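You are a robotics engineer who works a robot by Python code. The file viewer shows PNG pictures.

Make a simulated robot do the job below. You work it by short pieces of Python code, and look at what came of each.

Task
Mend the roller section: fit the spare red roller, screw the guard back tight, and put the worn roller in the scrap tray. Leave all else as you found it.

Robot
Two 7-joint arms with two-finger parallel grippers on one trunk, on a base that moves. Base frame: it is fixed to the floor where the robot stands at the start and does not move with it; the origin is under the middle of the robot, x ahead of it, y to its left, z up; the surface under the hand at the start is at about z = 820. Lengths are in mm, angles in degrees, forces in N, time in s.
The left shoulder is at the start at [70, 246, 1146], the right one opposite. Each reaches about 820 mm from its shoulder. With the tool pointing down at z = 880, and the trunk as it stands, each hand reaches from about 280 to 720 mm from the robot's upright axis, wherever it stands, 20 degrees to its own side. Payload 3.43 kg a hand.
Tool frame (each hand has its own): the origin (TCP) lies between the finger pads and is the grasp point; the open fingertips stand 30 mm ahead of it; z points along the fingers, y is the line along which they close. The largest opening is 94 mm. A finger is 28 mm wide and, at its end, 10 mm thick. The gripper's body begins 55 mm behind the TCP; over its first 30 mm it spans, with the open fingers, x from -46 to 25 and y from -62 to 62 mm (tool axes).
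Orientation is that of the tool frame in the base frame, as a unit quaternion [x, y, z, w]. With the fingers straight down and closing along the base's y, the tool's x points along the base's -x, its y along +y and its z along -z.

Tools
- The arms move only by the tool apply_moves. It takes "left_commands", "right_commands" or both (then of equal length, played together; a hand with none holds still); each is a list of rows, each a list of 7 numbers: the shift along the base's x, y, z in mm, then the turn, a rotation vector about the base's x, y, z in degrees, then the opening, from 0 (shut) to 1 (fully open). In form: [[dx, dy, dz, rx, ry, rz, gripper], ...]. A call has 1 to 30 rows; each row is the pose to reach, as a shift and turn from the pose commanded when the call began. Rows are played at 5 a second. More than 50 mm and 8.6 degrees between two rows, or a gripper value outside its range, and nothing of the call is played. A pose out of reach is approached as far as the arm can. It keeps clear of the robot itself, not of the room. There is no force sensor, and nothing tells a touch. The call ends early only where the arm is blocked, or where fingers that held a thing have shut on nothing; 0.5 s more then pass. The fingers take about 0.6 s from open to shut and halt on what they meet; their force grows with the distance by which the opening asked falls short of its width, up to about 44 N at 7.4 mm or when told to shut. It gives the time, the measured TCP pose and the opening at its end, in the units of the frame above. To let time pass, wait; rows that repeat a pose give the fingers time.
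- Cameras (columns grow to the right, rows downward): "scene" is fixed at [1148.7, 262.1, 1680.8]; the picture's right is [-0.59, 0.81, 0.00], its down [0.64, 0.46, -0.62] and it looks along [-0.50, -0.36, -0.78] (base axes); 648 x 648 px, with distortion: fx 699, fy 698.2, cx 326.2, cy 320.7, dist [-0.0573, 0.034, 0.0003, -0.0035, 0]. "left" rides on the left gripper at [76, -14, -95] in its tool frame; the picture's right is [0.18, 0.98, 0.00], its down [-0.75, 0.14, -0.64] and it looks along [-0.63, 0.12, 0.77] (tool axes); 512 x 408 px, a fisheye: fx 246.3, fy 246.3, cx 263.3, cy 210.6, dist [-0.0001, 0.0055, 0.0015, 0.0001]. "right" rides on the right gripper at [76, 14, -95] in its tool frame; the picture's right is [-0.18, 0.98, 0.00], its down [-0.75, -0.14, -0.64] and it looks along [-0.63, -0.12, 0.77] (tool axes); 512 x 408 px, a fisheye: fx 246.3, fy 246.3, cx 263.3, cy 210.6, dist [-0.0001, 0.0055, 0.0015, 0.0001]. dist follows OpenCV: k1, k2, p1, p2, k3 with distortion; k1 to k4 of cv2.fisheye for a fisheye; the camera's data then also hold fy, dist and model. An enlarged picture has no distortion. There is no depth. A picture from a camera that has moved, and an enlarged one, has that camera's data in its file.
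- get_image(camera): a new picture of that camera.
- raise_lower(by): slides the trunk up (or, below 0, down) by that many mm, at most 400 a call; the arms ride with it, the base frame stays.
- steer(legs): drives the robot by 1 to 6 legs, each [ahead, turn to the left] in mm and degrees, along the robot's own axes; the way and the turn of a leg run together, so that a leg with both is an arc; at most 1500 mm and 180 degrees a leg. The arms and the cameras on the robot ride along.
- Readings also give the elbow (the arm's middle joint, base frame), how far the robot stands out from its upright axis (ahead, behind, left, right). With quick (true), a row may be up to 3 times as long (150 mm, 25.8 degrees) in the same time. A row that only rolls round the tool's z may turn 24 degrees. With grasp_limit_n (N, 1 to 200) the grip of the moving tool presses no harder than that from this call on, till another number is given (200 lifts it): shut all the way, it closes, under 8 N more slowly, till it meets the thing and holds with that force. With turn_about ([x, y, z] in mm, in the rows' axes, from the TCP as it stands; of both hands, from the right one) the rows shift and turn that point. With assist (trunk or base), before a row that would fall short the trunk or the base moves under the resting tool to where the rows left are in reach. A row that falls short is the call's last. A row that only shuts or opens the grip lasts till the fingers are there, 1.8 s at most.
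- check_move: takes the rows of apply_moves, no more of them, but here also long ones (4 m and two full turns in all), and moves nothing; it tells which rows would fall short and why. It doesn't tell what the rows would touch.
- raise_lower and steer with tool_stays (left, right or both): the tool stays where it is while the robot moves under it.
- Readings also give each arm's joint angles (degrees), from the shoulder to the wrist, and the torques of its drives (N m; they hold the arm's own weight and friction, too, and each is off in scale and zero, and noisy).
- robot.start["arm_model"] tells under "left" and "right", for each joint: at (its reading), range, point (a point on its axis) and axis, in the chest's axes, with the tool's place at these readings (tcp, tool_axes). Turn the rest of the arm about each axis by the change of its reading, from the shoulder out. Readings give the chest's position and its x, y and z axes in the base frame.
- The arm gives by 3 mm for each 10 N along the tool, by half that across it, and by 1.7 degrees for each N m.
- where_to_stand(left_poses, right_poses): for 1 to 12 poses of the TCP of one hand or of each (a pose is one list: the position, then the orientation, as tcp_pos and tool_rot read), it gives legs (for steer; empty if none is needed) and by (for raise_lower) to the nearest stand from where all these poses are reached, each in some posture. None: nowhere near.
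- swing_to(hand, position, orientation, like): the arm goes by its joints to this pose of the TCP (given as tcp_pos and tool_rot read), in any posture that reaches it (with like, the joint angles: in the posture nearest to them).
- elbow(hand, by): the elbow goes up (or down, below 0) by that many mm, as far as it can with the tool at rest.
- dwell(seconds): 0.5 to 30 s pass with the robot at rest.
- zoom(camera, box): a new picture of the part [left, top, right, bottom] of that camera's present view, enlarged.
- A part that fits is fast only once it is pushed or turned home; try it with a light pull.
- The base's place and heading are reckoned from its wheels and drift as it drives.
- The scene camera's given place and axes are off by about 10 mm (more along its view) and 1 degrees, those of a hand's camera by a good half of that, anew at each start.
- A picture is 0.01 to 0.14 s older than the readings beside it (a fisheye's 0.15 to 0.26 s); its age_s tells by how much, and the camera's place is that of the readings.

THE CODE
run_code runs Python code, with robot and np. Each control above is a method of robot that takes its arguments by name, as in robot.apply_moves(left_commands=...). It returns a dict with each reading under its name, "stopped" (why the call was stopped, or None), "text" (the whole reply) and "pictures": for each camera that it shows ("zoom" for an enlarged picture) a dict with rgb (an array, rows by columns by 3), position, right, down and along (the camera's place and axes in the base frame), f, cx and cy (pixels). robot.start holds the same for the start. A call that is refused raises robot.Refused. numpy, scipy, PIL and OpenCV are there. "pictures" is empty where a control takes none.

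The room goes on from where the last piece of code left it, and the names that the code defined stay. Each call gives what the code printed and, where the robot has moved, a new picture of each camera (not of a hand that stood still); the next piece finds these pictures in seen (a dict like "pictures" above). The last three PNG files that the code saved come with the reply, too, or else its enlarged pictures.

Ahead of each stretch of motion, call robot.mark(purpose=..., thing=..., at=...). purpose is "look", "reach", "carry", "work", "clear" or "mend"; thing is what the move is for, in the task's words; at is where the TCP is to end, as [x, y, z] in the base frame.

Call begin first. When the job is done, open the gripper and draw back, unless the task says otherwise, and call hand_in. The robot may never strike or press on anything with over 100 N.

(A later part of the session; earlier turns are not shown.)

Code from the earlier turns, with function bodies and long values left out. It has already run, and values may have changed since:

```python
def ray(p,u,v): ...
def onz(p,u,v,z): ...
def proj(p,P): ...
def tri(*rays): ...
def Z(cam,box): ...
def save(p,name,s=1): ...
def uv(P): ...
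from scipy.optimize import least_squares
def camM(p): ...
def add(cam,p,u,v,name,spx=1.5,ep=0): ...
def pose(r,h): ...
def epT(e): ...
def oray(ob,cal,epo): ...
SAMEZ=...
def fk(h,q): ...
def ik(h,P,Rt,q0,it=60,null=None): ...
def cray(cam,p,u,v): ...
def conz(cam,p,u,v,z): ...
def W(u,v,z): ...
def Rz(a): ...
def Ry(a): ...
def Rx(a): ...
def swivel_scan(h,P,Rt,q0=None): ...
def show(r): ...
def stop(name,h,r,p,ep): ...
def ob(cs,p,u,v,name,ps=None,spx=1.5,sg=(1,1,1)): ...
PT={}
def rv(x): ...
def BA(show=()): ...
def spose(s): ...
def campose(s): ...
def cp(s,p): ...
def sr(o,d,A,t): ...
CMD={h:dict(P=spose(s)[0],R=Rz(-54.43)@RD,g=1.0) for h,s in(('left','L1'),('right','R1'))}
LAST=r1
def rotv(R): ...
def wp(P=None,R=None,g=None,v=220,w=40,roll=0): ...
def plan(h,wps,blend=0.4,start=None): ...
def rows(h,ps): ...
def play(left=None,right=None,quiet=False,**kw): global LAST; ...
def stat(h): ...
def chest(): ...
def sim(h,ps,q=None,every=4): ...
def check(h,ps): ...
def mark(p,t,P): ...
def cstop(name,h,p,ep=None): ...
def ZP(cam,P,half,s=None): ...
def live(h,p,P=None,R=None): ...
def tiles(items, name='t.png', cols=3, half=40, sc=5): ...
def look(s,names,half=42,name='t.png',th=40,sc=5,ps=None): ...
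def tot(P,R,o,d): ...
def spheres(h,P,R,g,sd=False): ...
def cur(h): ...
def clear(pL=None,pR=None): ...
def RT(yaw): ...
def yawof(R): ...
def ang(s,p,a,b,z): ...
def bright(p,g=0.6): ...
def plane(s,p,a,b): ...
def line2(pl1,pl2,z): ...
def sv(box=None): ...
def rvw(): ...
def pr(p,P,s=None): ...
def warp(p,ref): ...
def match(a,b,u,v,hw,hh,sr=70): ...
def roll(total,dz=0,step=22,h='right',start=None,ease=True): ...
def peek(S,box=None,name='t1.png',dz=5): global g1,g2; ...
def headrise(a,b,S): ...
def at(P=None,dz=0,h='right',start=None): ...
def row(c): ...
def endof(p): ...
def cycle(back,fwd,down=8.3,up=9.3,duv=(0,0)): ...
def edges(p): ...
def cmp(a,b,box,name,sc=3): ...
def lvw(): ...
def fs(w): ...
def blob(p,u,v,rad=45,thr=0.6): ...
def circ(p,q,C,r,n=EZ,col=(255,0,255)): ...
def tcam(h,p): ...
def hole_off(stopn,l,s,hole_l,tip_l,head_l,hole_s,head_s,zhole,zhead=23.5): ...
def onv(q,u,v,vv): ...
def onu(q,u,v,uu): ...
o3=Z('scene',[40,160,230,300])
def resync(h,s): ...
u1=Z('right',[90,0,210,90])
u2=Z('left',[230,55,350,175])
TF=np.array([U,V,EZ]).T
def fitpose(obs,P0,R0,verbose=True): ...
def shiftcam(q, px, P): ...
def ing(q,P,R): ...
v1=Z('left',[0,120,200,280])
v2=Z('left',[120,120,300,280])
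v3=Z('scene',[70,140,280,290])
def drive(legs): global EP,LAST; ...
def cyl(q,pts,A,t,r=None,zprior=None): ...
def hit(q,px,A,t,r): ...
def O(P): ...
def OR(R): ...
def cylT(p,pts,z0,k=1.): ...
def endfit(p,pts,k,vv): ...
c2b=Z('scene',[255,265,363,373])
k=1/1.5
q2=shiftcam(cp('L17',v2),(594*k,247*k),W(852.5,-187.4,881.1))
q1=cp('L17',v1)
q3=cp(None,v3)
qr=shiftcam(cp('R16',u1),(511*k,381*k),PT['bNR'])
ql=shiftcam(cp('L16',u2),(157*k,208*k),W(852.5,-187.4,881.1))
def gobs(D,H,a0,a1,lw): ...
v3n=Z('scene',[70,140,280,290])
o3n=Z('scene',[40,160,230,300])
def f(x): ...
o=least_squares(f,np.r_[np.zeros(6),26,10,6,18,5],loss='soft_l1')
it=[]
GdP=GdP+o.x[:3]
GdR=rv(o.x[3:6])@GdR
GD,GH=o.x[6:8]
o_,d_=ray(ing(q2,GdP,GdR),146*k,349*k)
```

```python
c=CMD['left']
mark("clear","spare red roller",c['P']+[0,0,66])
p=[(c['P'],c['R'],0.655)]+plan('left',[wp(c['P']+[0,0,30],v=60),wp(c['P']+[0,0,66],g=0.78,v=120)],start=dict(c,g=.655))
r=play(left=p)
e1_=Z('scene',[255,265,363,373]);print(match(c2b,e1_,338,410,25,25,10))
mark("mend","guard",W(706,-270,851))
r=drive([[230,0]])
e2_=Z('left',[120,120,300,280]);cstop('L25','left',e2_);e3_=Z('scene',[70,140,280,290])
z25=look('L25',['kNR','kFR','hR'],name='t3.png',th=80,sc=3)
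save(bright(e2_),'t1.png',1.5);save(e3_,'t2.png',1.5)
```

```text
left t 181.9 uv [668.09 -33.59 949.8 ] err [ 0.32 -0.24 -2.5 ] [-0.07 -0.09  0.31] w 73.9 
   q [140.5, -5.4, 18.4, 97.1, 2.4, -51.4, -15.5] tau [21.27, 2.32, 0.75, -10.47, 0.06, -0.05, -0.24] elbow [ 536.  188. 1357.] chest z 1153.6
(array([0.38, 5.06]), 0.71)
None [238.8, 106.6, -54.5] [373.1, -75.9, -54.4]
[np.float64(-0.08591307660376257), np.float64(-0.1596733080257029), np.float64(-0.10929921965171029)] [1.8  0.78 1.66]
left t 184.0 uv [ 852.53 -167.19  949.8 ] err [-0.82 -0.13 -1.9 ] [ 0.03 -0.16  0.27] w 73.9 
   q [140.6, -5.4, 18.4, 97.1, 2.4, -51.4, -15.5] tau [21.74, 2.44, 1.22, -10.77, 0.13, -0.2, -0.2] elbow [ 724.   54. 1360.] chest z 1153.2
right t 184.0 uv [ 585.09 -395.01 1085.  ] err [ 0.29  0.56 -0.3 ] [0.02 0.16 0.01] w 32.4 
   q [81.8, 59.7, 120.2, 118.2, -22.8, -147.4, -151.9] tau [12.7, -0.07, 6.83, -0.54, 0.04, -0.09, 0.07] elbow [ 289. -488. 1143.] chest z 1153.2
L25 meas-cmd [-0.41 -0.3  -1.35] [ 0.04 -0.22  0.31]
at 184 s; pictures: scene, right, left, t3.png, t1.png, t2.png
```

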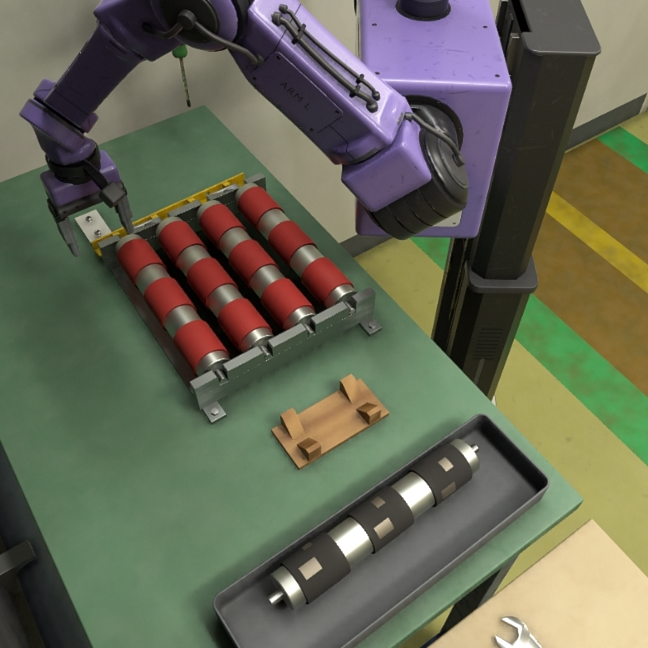

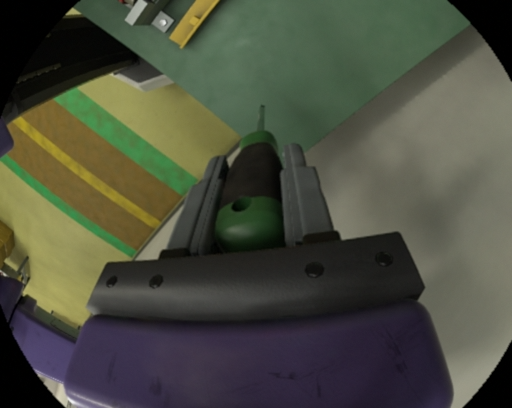

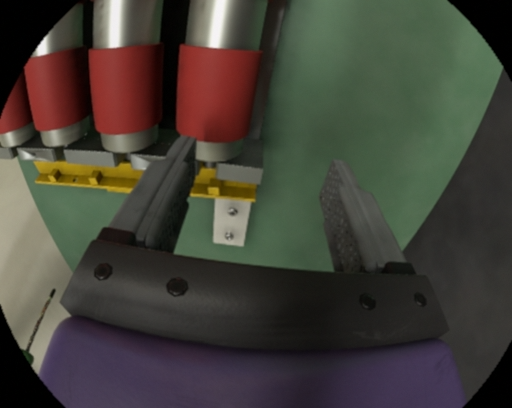

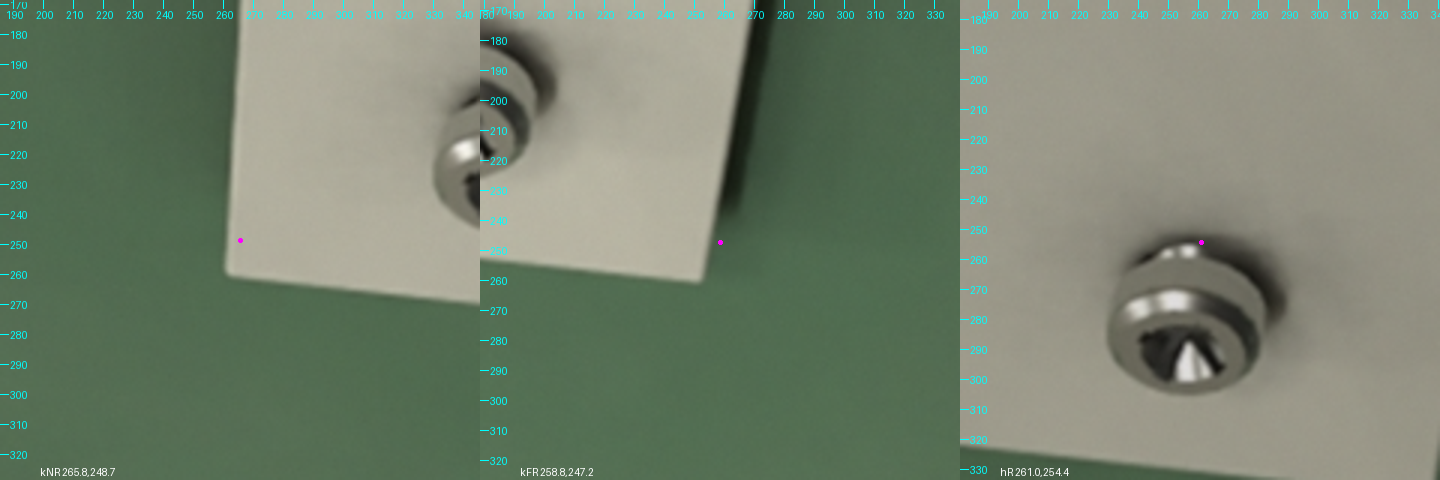

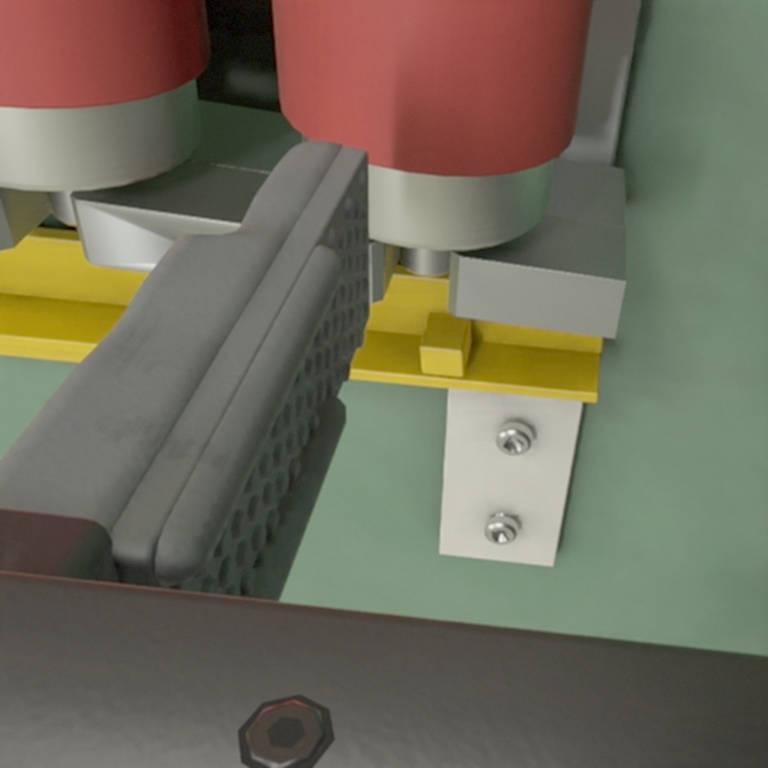

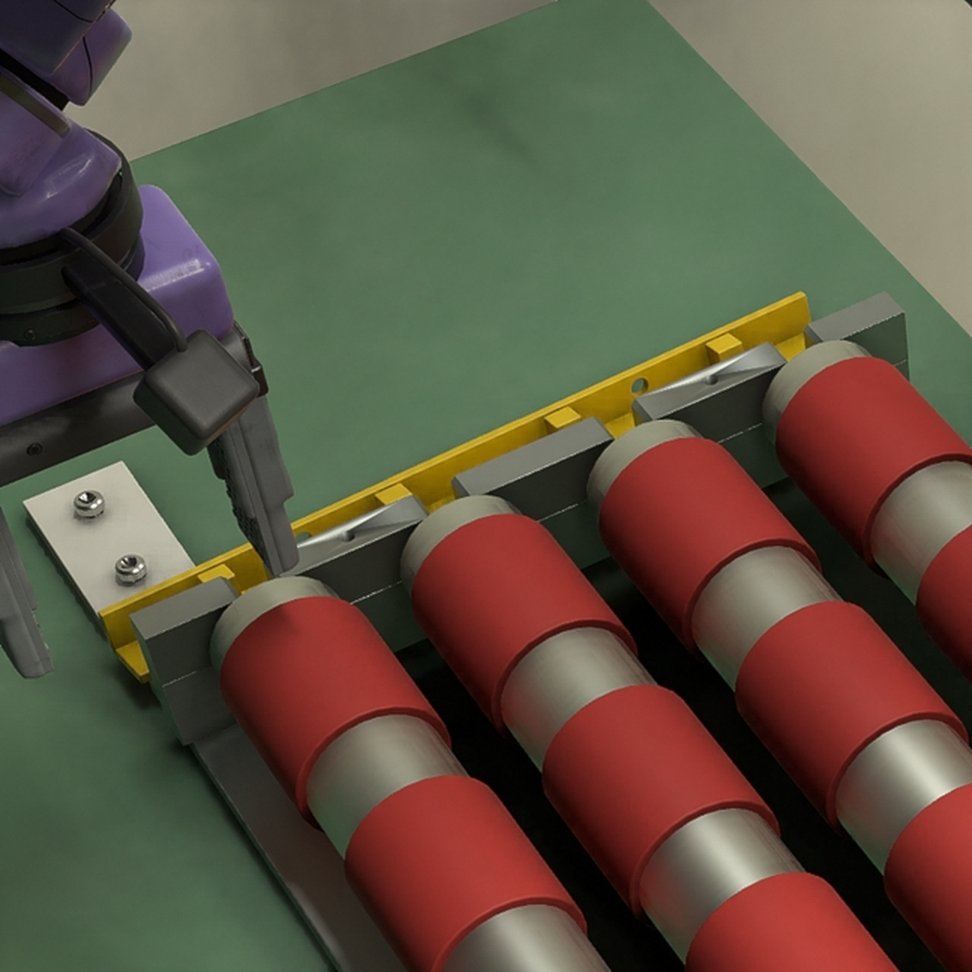

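```python
k=1/1.5
def obk(s,p,a,n,spx=1.2,k=1/1.5): ob(s,p,(a[0]+.5)*k-.5,(a[1]+.5)*k-.5,n,spx=spx)
ob('L25',z25['kNR'],260.3,260.3,'kNR',spx=1);ob('L25',z25['kFR'],252.7,260.7,'kFR',spx=1)
for n,a,b,c_,d_ in[('qFi',(625,282),(594,247),(157,208),(146,639)),('qFo',(616,338),(586,308),(299,237),(130,615)),('q4i',(459,257),(422,220),(116,541),None),('q4o',(456,316),(420,283),(236,562),(222,577))]:
    obk('L25',e2_,a,n);obk('L17',v2,b,n);obk('L16',u2,c_,n)
    if d_: obk(None,e3_,d_,n,1)
obk('L17',v2,(419,539),'kNR');obk('L17',v2,(536,551),'kFR');obk('L16',u2,(578,521),'kNL');obk('L16',u2,(679,237),'kFL')
obk('L17',v2,(186,216),'th2');obk(None,e3_,(349,536),'th2',1);obk(None,e3_,(712,379),'th1',1);obk('L17',v1,(221,248),'th1')
obk(None,e3_,(885,292),'qNo',1);obk(None,e3_,(904,311),'qNi',1);obk('R16',u1,(295,298),'qNi');obk('R16',u1,(352,351),'qNo');obk('R16',u1,(511,381),'bNR')
SAMEZ[5]+=['qFi','qFo','q4i','q4o','th1','th2','qNo','qNi']
e4_=Z('right',[90,0,210,90]);cstop('R25','right',e4_);e5_=Z('left',[0,120,200,280])
save(bright(e4_),'t1.png',1.5);save(bright(e5_),'t2.png',1.5);save(e1_,'t3.png',1.3)
```

```text
R25 meas-cmd [-0.83 -0.1  -1.23] [-0.06  0.19  0.02]
at 184 s; pictures: t1.png, t2.png, t3.png
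```

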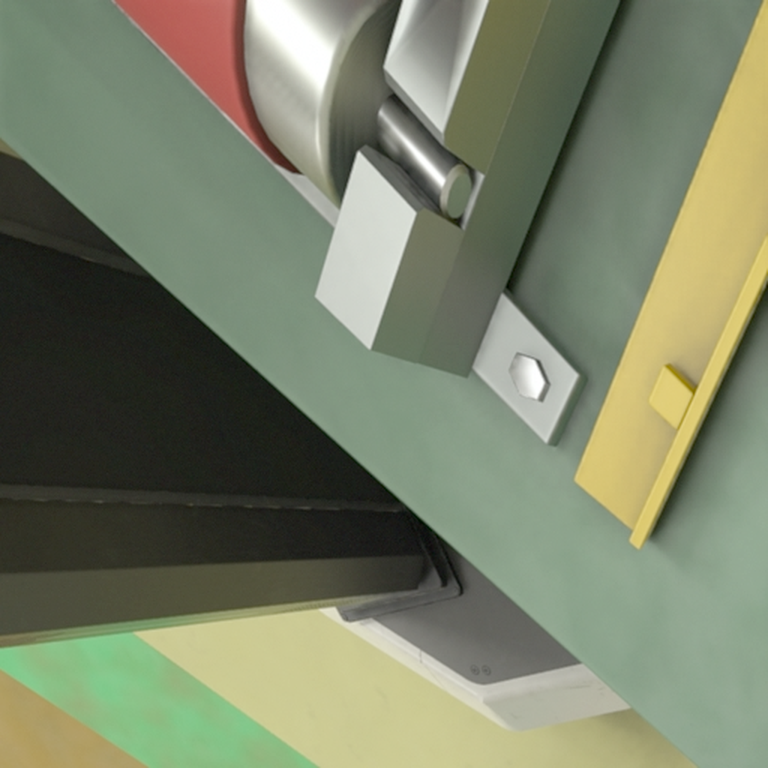

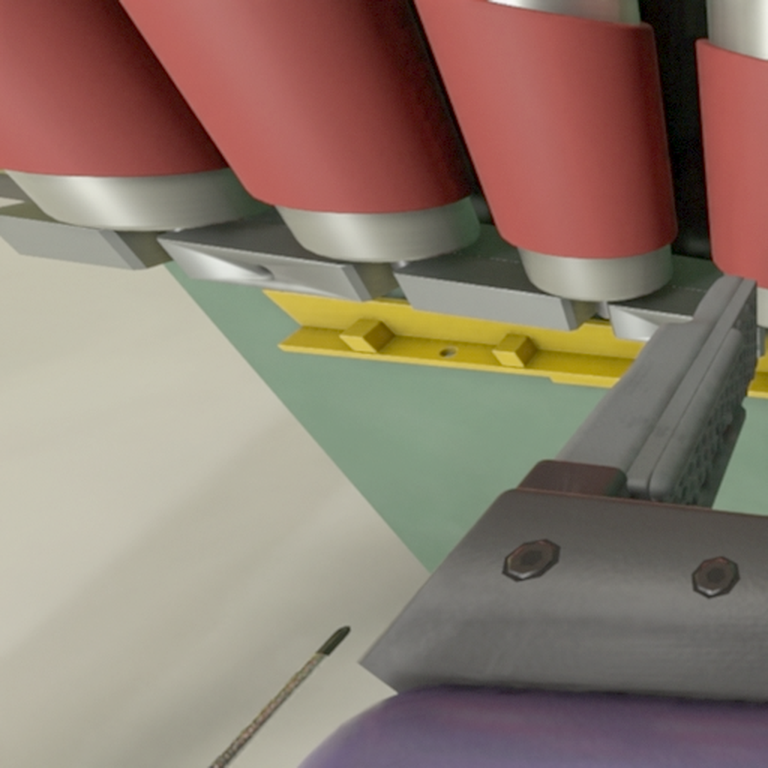

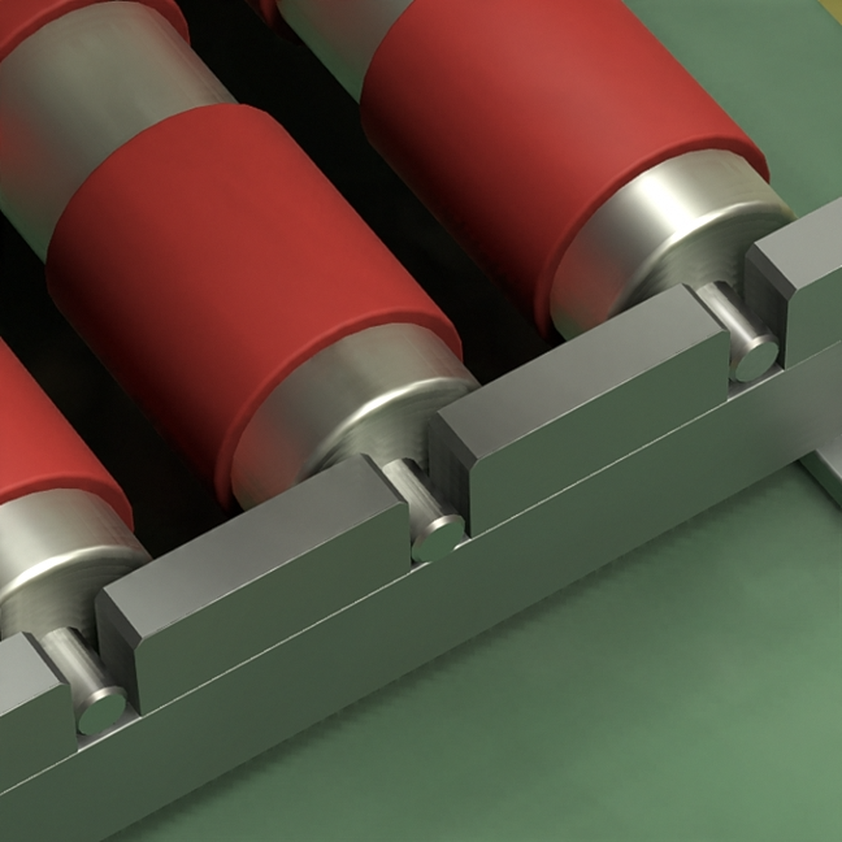

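```python
obk('R25',e4_,(314,295),'qNi');obk('R25',e4_,(371,347),'qNo');obk('R25',e4_,(528,377),'bNR');obk('L25',e5_,(259,272),'th1')
BA(['qFi','qFo','qNi','qNo','th1','th2','s1','s2','hL','hR'])
qa=cp('L25',e2_);qb=cp('L25',e5_);qc=cp('R25',e4_);q1=cp('L17',v1);q2=cp('L17',v2);q3=cp(None,v3)
obs=[(q,np.array(a)*k,m,s) for q,a,m,s in gobs(25.5,10.6,5.4,18,5.5)[12:]]
obs+=[(qc,np.array(a)*k,m,1.5) for a,m in[((574,480),(-150,3,-25.5)),((629,540),(-150,19,-3)),((640,549),(-150,19,0))]]
obs+=[(qb,np.array(a)*k,m,1.5) for a,m in[((262,290),(-150,3,-25.5)),((277,346),(-150,19,-3)),((448,353),(-72,12,-3))]]+[(qa,np.array(a)*k,m,1.5) for a,m in[((598,392),(150,19,-3)),((602,352),(150,3,-3))]]
GdP,GdR=fitpose(obs,GdP,GdR);print(uv(GdP),TF.T@GdR)
for m in[(-150,0,0),(150,0,-25.5),(-30,0,15),(30,0,15)]: print(m,uv(GdP+GdR@m))
def grip_in_guard(theta,a0,b0):
    t=np.radians(theta);z=np.array([0,-np.sin(t),-np.cos(t)]);y=np.array([1.,0,0]);R=np.array([np.cross(y,z),y,z]).T
    return np.array([0,a0,b0])-31*z,R
def hand_for(GP_,GR_,g): return O(GP_+GR_@g[0]),OR(GR_@g[1])
g1_=grip_in_guard(96,1.2,17.0);H1=hand_for(GdP,GdR,g1_)
print('finger corners',[uv(GdP+GdR@(g1_[0]+g1_[1]@[x,y,31])).round(1) for x in(14,-14) for y in(-45,45)])
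LayP,LayR=W(739.5,-125,891),TF@Rx(90);SeatP,SeatR=W(702.7,-206.4,884.1),TF
g2_=grip_in_guard(45,-6,12)
seq=[('hover',H1[0]+[0,0,60],H1[1]),('pick',*H1),('lift',H1[0]+[0,0,95],H1[1]),('lay',*hand_for(LayP,LayR,g1_)),('regrip',*hand_for(LayP,LayR,g2_)),('up',*hand_for(LayP+[0,0,35],LayR,g2_)),('over',*hand_for(SeatP+[0,0,35],SeatR,g2_)),('seat',*hand_for(SeatP,SeatR,g2_))]
c=CMD['left'];q=None
for n,P,R in seq:
    p=plan('left',[wp(P,R)],start=c);print(n,uv(P),end=' ');q=sim('left',p[-1:],sim('left',p[:0],q) if len(p)<2 else __import__('functools').reduce(lambda qq,x:ik('left',chest()[1].T@(x[0]-chest()[0]),chest()[1].T@x[1],qq)[0],p,np.array(LAST['left_joint angles']) if q is None else q));clear(p);c=endof(p)
```

```text
res None fing L9 0.84 0.29
  res None fing L9 0.89 0.29
  res None fing L18 0.9 0.39
cost 76.8 {'scene': array([-0.44, -0.29, -0.73, 13.88, 14.  ,  2.65]), 'left': array([-0.26, -0.51,  0.56,  1.5 ,  2.77,  8.28]), 'right': array([ 0.27, -0.67, -0.63,  5.04,  4.28, -1.8 ])} {0: array([5.86, 2.51, 1.04]), 1: array([0., 0., 0.]), 2: array([-0.39,  0.14, -0.84]), 3: array([-3.35,  2.48,  0.37])}
qFi [ 746.44 -453.44  880.14] [ 852.85 -188.21  880.14] sd [0.34 0.38 0.69]
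qFo [ 742.02 -466.77  880.13] [ 852.98 -202.25  880.13] sd [0.34 0.39 0.69]
qNi [ 462.66 -355.87  880.12] [ 552.77 -187.46  880.12] sd [0.65 0.68 0.68]
qNo [ 458.46 -369.    880.09] [ 553.03 -201.24  880.09] sd [0.65 0.69 0.69]
th1 [ 533.19 -388.06  880.13] [ 629.91 -195.16  880.13] sd [0.79 0.67 0.69]
th2 [ 670.23 -434.72  880.12] [ 774.69 -195.09  880.12] sd [0.52 0.51 0.69]
s1 [ 534.3  -387.61  888.32] [ 630.82 -194.38  888.32] sd [0.41 0.36 0.66]
s2 [ 670.54 -434.57  888.36] [ 774.93 -194.84  888.36] sd [0.27 0.27 0.65]
hL [ 698.38 -532.34  825.73] [ 832.84 -278.39  825.73] sd [0.3  0.32 0.68]
hR [ 685.35 -570.17  825.74] [ 832.71 -318.41  825.74] sd [0.31 0.35 0.68]
res [-0.3 -0.7 -0.9 -1.1 -0.4 -1.  -0.2  0.3 -0.1 -0.8 -0.4 -0.6 -0.2 -0.1  0.4 -0.2 -0.2  0.1 -0.1 -0.3  0.3 -0.4 -0.1 -0.6 -2.3 -1.8 -1.4 -0.1 -0.2  0.3 -0.7
 -0.4  1.3 -0.4  1.4  0.7  0.2 -0.2  0.2 -1.1 -0.4 -0.5  0.2 -0.5 -0.3  1.2 -0.6  0.3]
[ 705.72 -253.63  821.87] [[ 1.   -0.01  0.06]
 [ 0.06 -0.18 -0.98]
 [ 0.02  0.98 -0.18]]
(-150, 0, 0) [ 556.04 -262.82  818.27]
(150, 0, -25.5) [ 853.74 -219.42  830.12]
(-30, 0, 15) [ 676.75 -270.18  818.42]
(30, 0, 15) [ 736.62 -266.51  819.85]
finger corners [array([ 661. , -259.4,  820. ]), array([ 750.8, -253.8,  822.1]), array([ 662.8, -287.2,  817.8]), array([ 752.6, -281.7,  819.9])]
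hover [ 708.98 -274.56  910.84] 0 [131. -23.  34.  82.  -2. -61.  16.] 0.0 elbow [ 676.  -26. 1306.] wrist [ 705. -290. 1100.]
hand gap [177, 154, 117, 82, 52, 36, 31]
pick [ 708.98 -274.56  850.84] 0 [121. -23.  33.  79. -12. -56.  20.] 0.0 elbow [ 697.  -40. 1264.] wrist [ 705. -290. 1040.]
hand gap [37, 54, 74, 81]
lift [ 708.98 -274.56  945.84] 0 [133. -18.  40.  83.  -6. -67.  22.] 0.0 elbow [ 692.   -9. 1319.] wrist [ 705. -290. 1135.]
hand gap [74, 55, 27, 12, 8]
lay [ 743.14 -140.54  923.03] 0 [145.   2.  31. 120. -26. -33.   9.] 0.0 elbow [ 729.   88. 1375.] wrist [ 743. -121. 1112.]
hand gap [15, 40, 83, 123, 151, 163]
regrip [ 743.01 -160.7   906.92] 0 [ 119.  -23.   28.   74.   10. -110.   30.] 0.0 elbow [ 701.  -41. 1257.] wrist [ 742. -295. 1041.]
hand gap [157, 142, 120, 104, 92, 86, 88, 93, 95]
up [ 743.01 -160.7   941.92] 0 [ 124.  -22.   30.   76.   13. -113.   31.] 0.0 elbow [ 697.  -32. 1280.] wrist [ 742. -295. 1076.]
hand gap [88, 76, 69]
over [ 706.01 -192.02  953.02] 0 [154.  -9.  26. 135. -44.  32.   2.] 0.0 elbow [ 667.   68. 1396.] wrist [ 707.  -58. 1087.]
hand gap [66, 60, 58, 61, 70, 84, 100, 117, 138, 157, 174, 182, 186, 185]
seat [ 706.01 -192.02  918.02] 0 [148. -14.  24. 133. -43.  39.  -3.] 0.0 elbow [ 670.   35. 1373.] wrist [ 707.  -58. 1052.]
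hand gap [185, 185, 185]
at 184 s; pictures: none, as the robot has not moved
```

```python
g1_=grip_in_guard(99,2.6,18.5);H1=hand_for(GdP,GdR,g1_)
print('finger corners',[uv(GdP+GdR@(g1_[0]+g1_[1]@[x,y,31])).round(1) for x in(14,-14) for y in(-45,45)])
pL=plan('left',[wp(H1[0]+[0,0,88],H1[1],0.78,v=180),wp(H1[0]+[0,0,28],v=110)])
pR=plan('right',[wp(CMD['right']['P']+W(-35,-5,0),v=80)]);clear(pL,pR);check('left',pL+[(H1[0],H1[1],.78)])
mark("mend","guard",H1[0])
r=play(left=pL,right=pR)
f1_=Z('left',[150,60,380,200]);cstop('L26','left',f1_);f2_=Z('left',[40,60,160,180]);f3_=Z('left',[370,110,490,230])
save(bright(f1_),'t1.png',2);save(bright(f2_),'t2.png',1.5);save(bright(f3_),'t3.png',1.5)
```

```text
finger corners [array([ 661.1, -261. ,  820.3]), array([ 750.9, -255.5,  822.5]), array([ 662.8, -289. ,  819.6]), array([ 752.6, -283.5,  821.8])]
hand gap [179, 162, 136, 109, 80, 54, 51, 64, 74, 78]
every row is in reach
left t 186.9 uv [ 708.96 -274.68  880.03] err [-0.9   0.68 -0.73] [-0.01 -0.06  0.47] w 73.9 
   q [121.2, -15.1, 40.7, 83.7, -24.4, -57.4, 28.4] tau [20.94, 4.54, 4.01, -9.53, 0.11, -0.12, -0.25] elbow [ 722.  -18. 1280.] chest z 1154.8
right t 186.9 uv [ 550.09 -400.01 1085.  ] err [-1.66  2.36  0.2 ] [-0.23  0.11  0.01] w 32.3 
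   q [79.8, 67.2, 122.9, 123.8, -21.7, -145.8, -154.8] tau [10.9, 0.71, 6.46, -1.2, -0.03, -0.04, 0.06] elbow [ 251. -486. 1149.] chest z 1154.8
L26 meas-cmd [-1.65  0.17 -1.19] [-0.06 -0.05  0.46]
at 187 s; pictures: scene, right, left, t1.png, t2.png, t3.png
```

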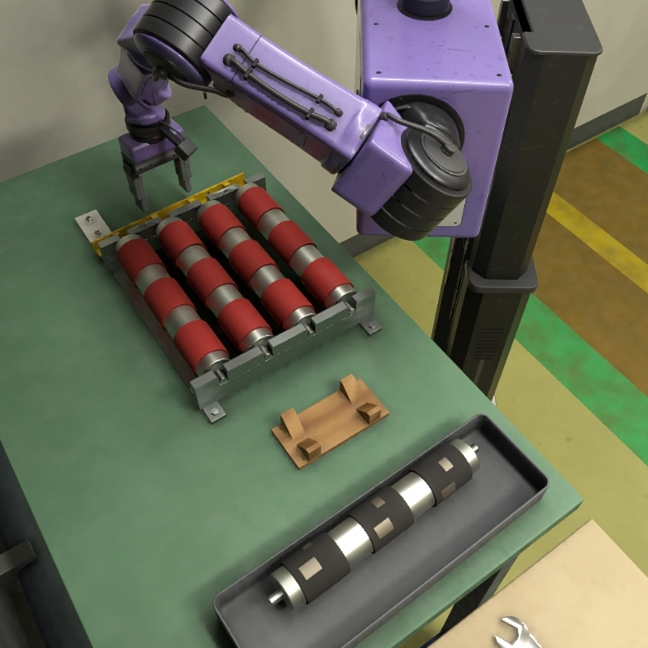

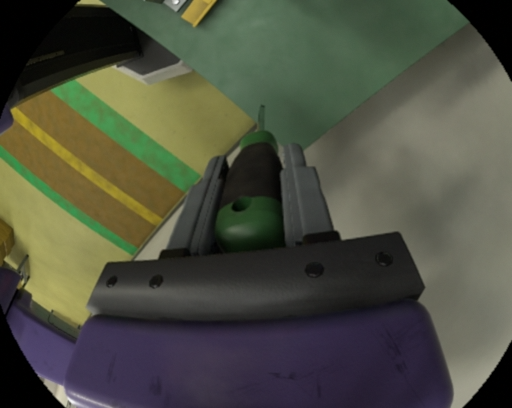

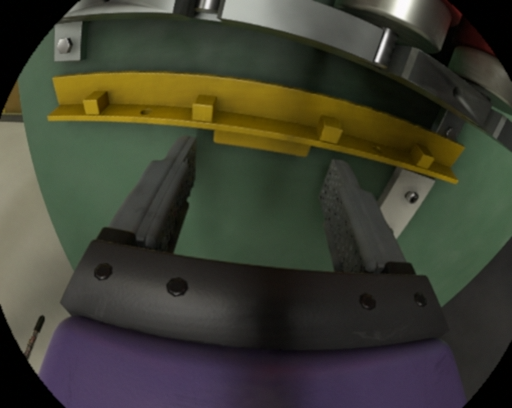

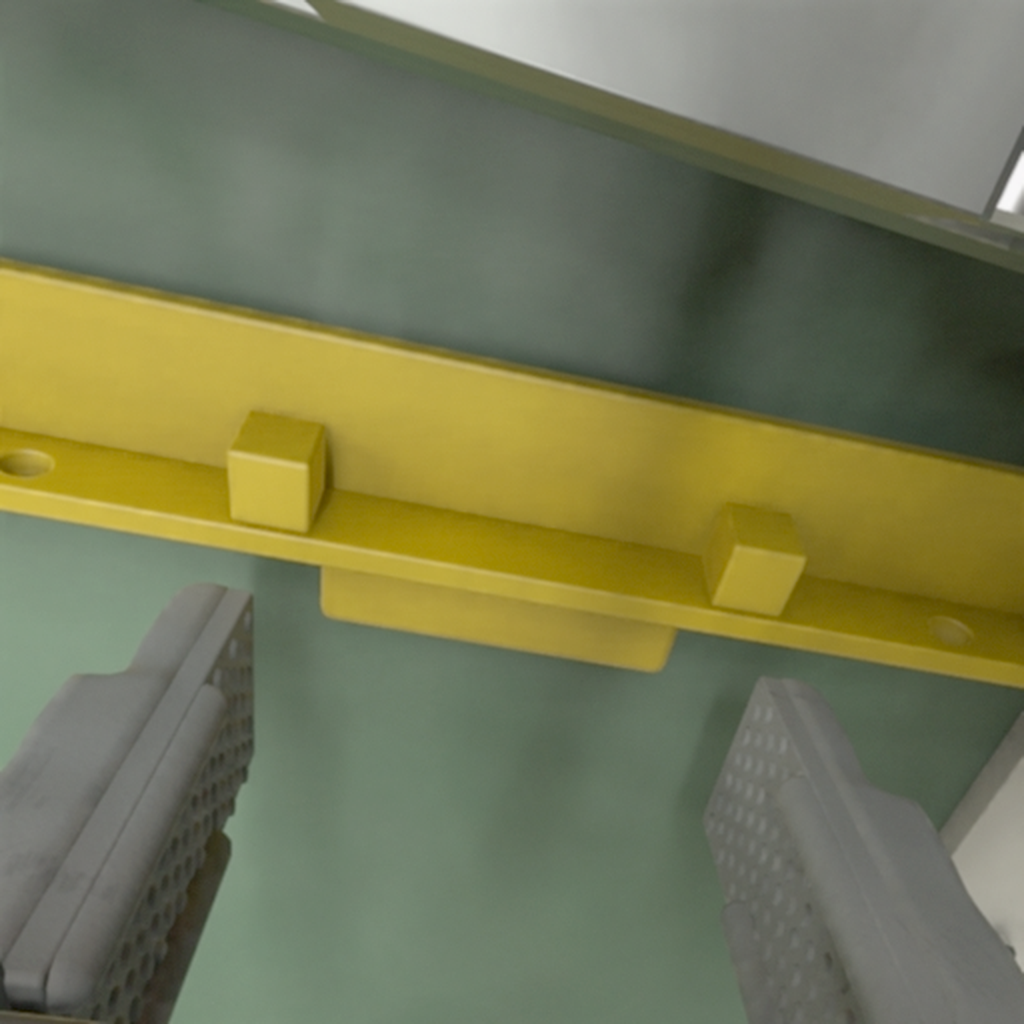

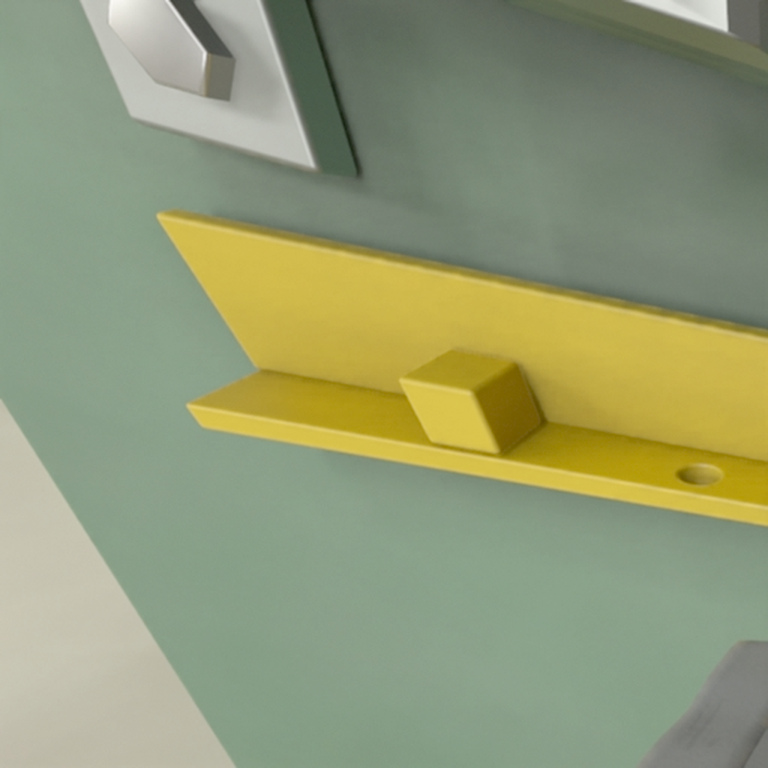

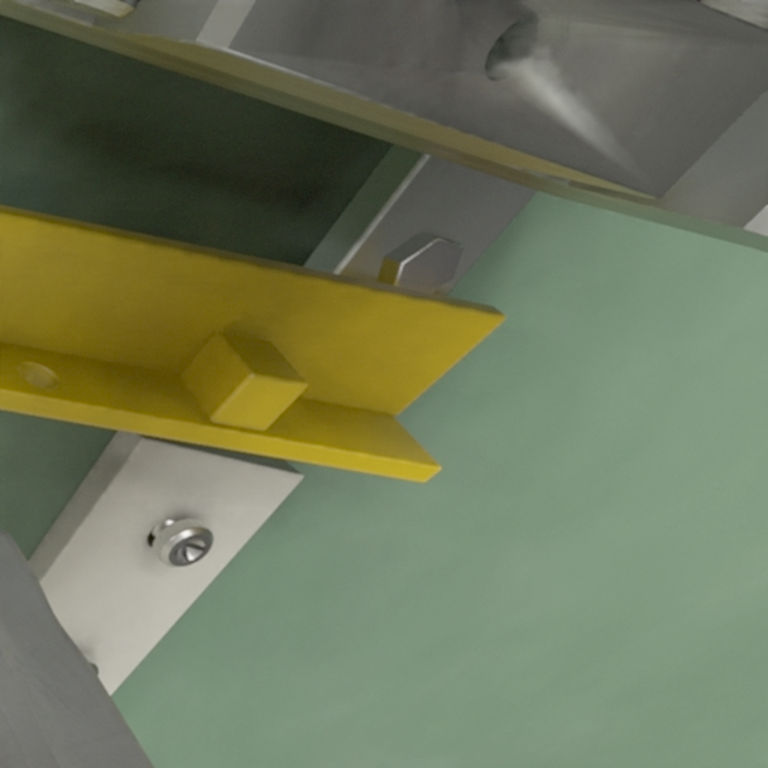

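```python
def px(a,k): return (np.array(a)+.5)*k-.5
qa,qb,qc=[tcam('left',p) for p in(f1_,f2_,f3_)]
def go2(D,H,a0,a1,lw,hh):
    o=[(qa,px(a,.5),m) for a,m in[((251,411),(-36-lw,a0,-3-H)),((325,424),(-36+lw,a0,-3-H)),((227,451),(-36-lw,a1,-3-H)),((307,465),(-36+lw,a1,-3-H)),((231,519),(-36-lw,a1,-3)),((307,532),(-36+lw,a1,-3)),
      ((726,503),(36-lw,a0,-3-H)),((791,514),(36+lw,a0,-3-H)),((736,545),(36-lw,a1,-3-H)),((806,558),(36+lw,a1,-3-H)),((712,604),(36-lw,a1,-3)),((778,616),(36+lw,a1,-3)),((26,463),(-72,12,-3)),((951,630),(72,12,-3)),((320,615),(-30,10,hh)),((663,674),(30,10,hh))]]
    o+=[(qb,px(a,1/1.5),m) for a,m in[((155,214),(-150,3,-D)),((259,369),(-150,3,-3)),((184,404),(-150,19,-3)),((203,427),(-150,19,0)),((699,475),(-72,12,-3)),((399,380),(-108-lw,a1,-3-H)),((471,392),(-108+lw,a1,-3-H))]]
    o+=[(qc,px(a,1/1.5),m) for a,m in[((506,317),(150,3,-D)),((396,415),(150,3,-3)),((441,467),(150,19,-3)),((425,483),(150,19,0)),((39,376),(72,12,-3)),((254,375),(108-lw,a1,-3-H)),((307,384),(108+lw,a1,-3-H))]]
    return o
P,R=spose('L26');P0=R.T@(GdP-P);R0_=R.T@GdR
def f(x):
    Rr=rv(x[3:6])@R0_
    return np.concatenate([proj(q,P0+x[:3]+Rr@np.array(m,float))-a for q,a,m in go2(*x[6:])])
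o=least_squares(f,np.r_[np.zeros(6),25.5,10.6,5.4,18,5.5,15.5],loss='soft_l1');print(o.x,o.fun.round(1))
GM=o.x[6:].copy();Pg=P0+o.x[:3];Rg=rv(o.x[3:6])@R0_
print('world',uv(P+R@Pg),TF.T@R@Rg,[uv(P+R@(Pg+Rg@m)) for m in[(-150,0,0),(-30,0,15)]])
dP=Pg+Rg@g1_[0];dR=Rg@g1_[1];print('needed move in tool',dP,rotv(dR))
```

```text
[ 2.52 -2.19 -1.5  -0.11  2.38 -0.13 24.58 10.4   4.99 17.2   5.28 16.29] [-1.3 -0.5 -1.3  0.1  0.8  0.   0.3  0.4  1.4  1.2  0.3  1.3  0.2 -0.6  0.4  0.1  0.4  0.4 -0.1  0.3 -0.5  1.1 -0.9  0.9 -0.7  0.3 -0.4  0.2 -0.3  0.4  0.2
 -0.3  0.2  0.1  0.5 -1.4 -0.1  1.1 -2.8 -1.7  0.3 -0.3  0.6 -0.8  0.4  0.1  0.3 -0.  -1.4 -1.1  1.1  1.5  1.5 -1.3 -0.5 -0.6 -1.7 -0.8  0.1  0.1]
world [ 703.33 -251.31  823.38] [[ 1.   -0.01  0.07]
 [ 0.06 -0.22 -0.97]
 [ 0.03  0.97 -0.22]] [array([ 553.68, -260.83,  819.53]), array([ 674.41, -267.8 ,  819.26])]
needed move in tool [ 0.31 -1.23 26.13] [-0.07  2.44  0.33]
at 187 s; pictures: none, as the robot has not moved
```

```python
xe=(Pg+Rg@[0,19,0])[0];print(xe,Pg+Rg@[0,10,16],Pg+Rg@[-30,0,16])
c=CMD['left'];GK=c['P']+c['R']@[xe-15.5,-1.2,26.1];RK=c['R']@Rz(.3)
r=play(left=plan('left',[wp(GK,RK,0.74,v=45)])+[(GK,RK,0.)],grasp_limit_n=200)
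def gviews(): return Z('left',[150,80,380,220]),Z('left',[20,75,140,195]),Z('left',[385,130,505,250])
h1_=gviews();cstop('L27','left',h1_[0]);h2_=Z('scene',[70,140,280,290]);print(match(v3,h2_,80,430,22,30,15),match(v3,h2_,525,205,14,14,15))
save(bright(h1_[0]),'t1.png',2)
```

```text
16.506768349912704 [ 2.61 -1.19 49.35] [  4.77 -31.17  59.19]
left t 189.2 uv [ 708.29 -273.01  853.95] err [-1.76  1.03 -0.55] [ 0.02 -0.22  0.12] w 59.6 
   q [116.5, -14.6, 40.9, 82.5, -29.9, -56.6, 30.2] tau [21.91, 4.31, 4.73, -8.7, 0.11, 0.04, -0.22] elbow [ 731.  -20. 1258.] chest z 1153.8
L27 meas-cmd [-1.37  0.52 -0.09] [ 0.09 -0.12  0.13]
(array([-0.37,  0.04]), 0.96) (array([-0.22,  0.09]), 0.99)
at 189 s; pictures: scene, left, t1.png
```

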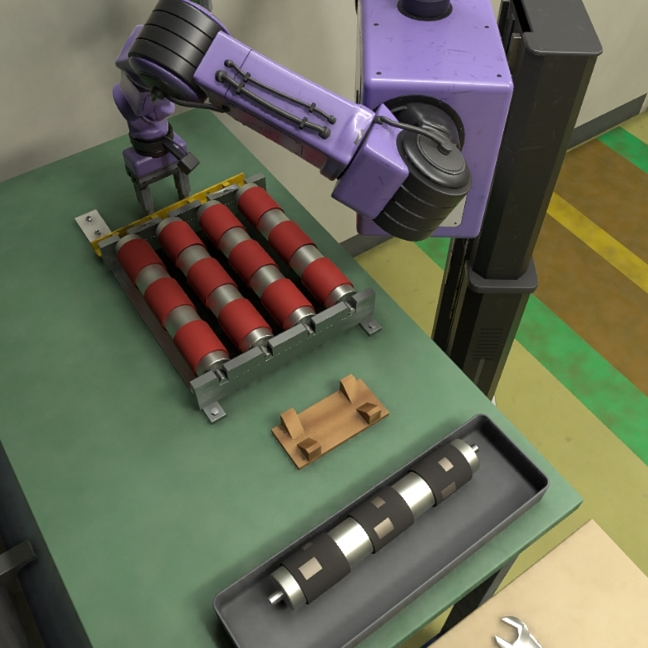

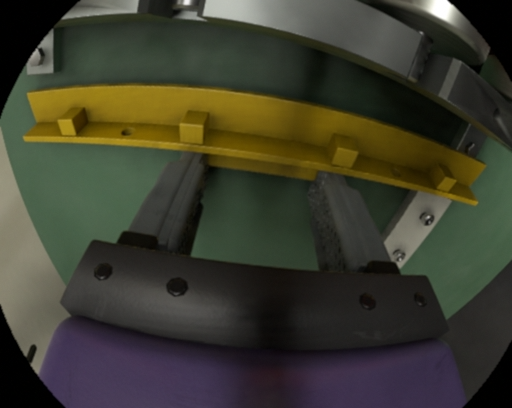

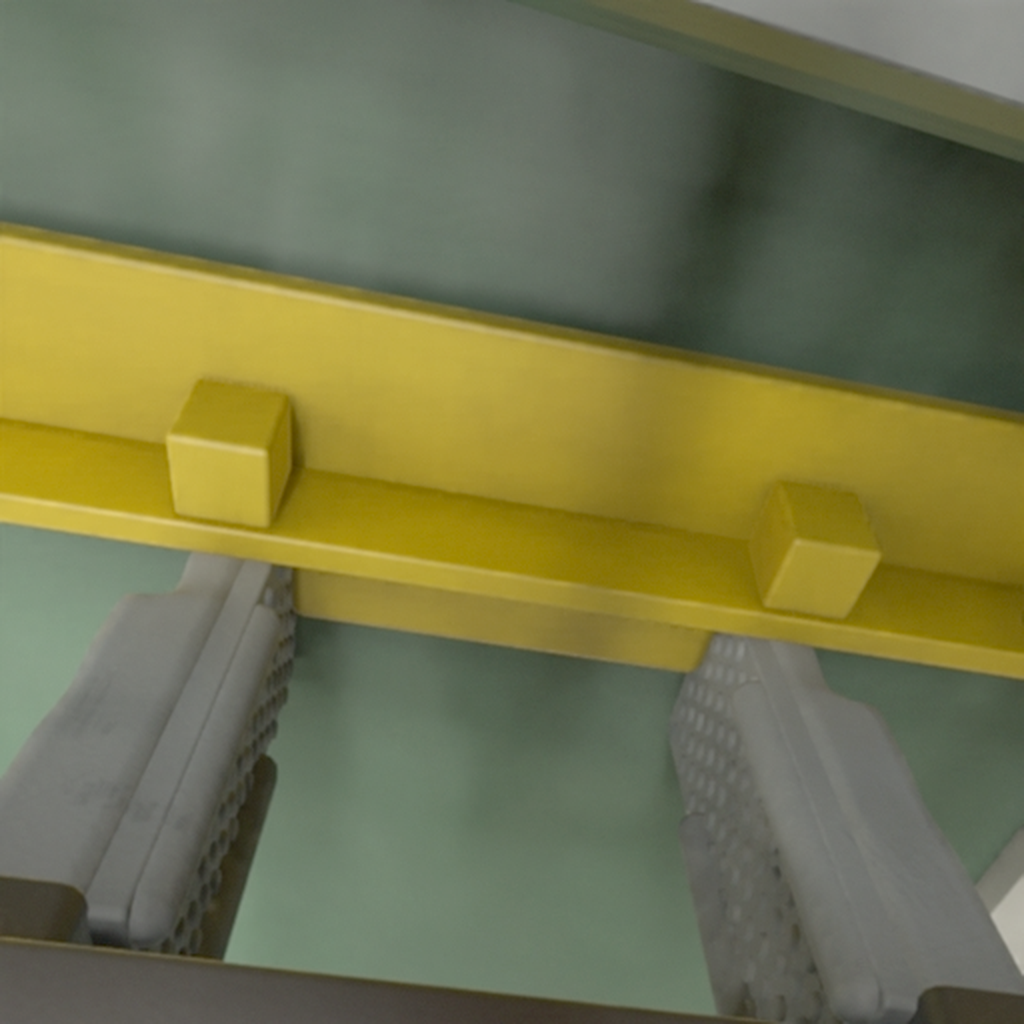

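```python
mark("mend","guard",hand_for(LayP,LayR,g1_)[0])
r=play(left=plan('left',[wp(GK+[0,0,12],v=40),wp(GK+[0,0,92],v=110)]))
i1_=gviews();cstop('L28','left',i1_[0]);print([match(h1_[0],i1_[0],u,v,28,28,25) for u,v in[(115,228),(408,275)]])
save(bright(i1_[0]),'t1.png',2);save(bright(i1_[1]),'t2.png',1.5);save(bright(i1_[2]),'t3.png',1.5)
```

```text
left t 191.3 uv [ 708.29 -273.01  945.95] err [-1.1   0.31 -1.25] [-0.01 -0.06  0.13] w 59.6 
   q [126.9, -9.4, 47.3, 86.1, -22.6, -66.7, 31.4] tau [21.63, 5.56, 5.54, -10.78, 0.09, -0.27, -0.27] elbow [ 729.    9. 1310.] chest z 1153.4
L28 meas-cmd [-1.19 -0.08 -1.22] [ 0.04 -0.08  0.17]
[(array([-0.01, -0.57]), 0.89), (array([  5.56, -11.32]), 0.69)]
at 191 s; pictures: scene, left, t1.png, t2.png, t3.png
```

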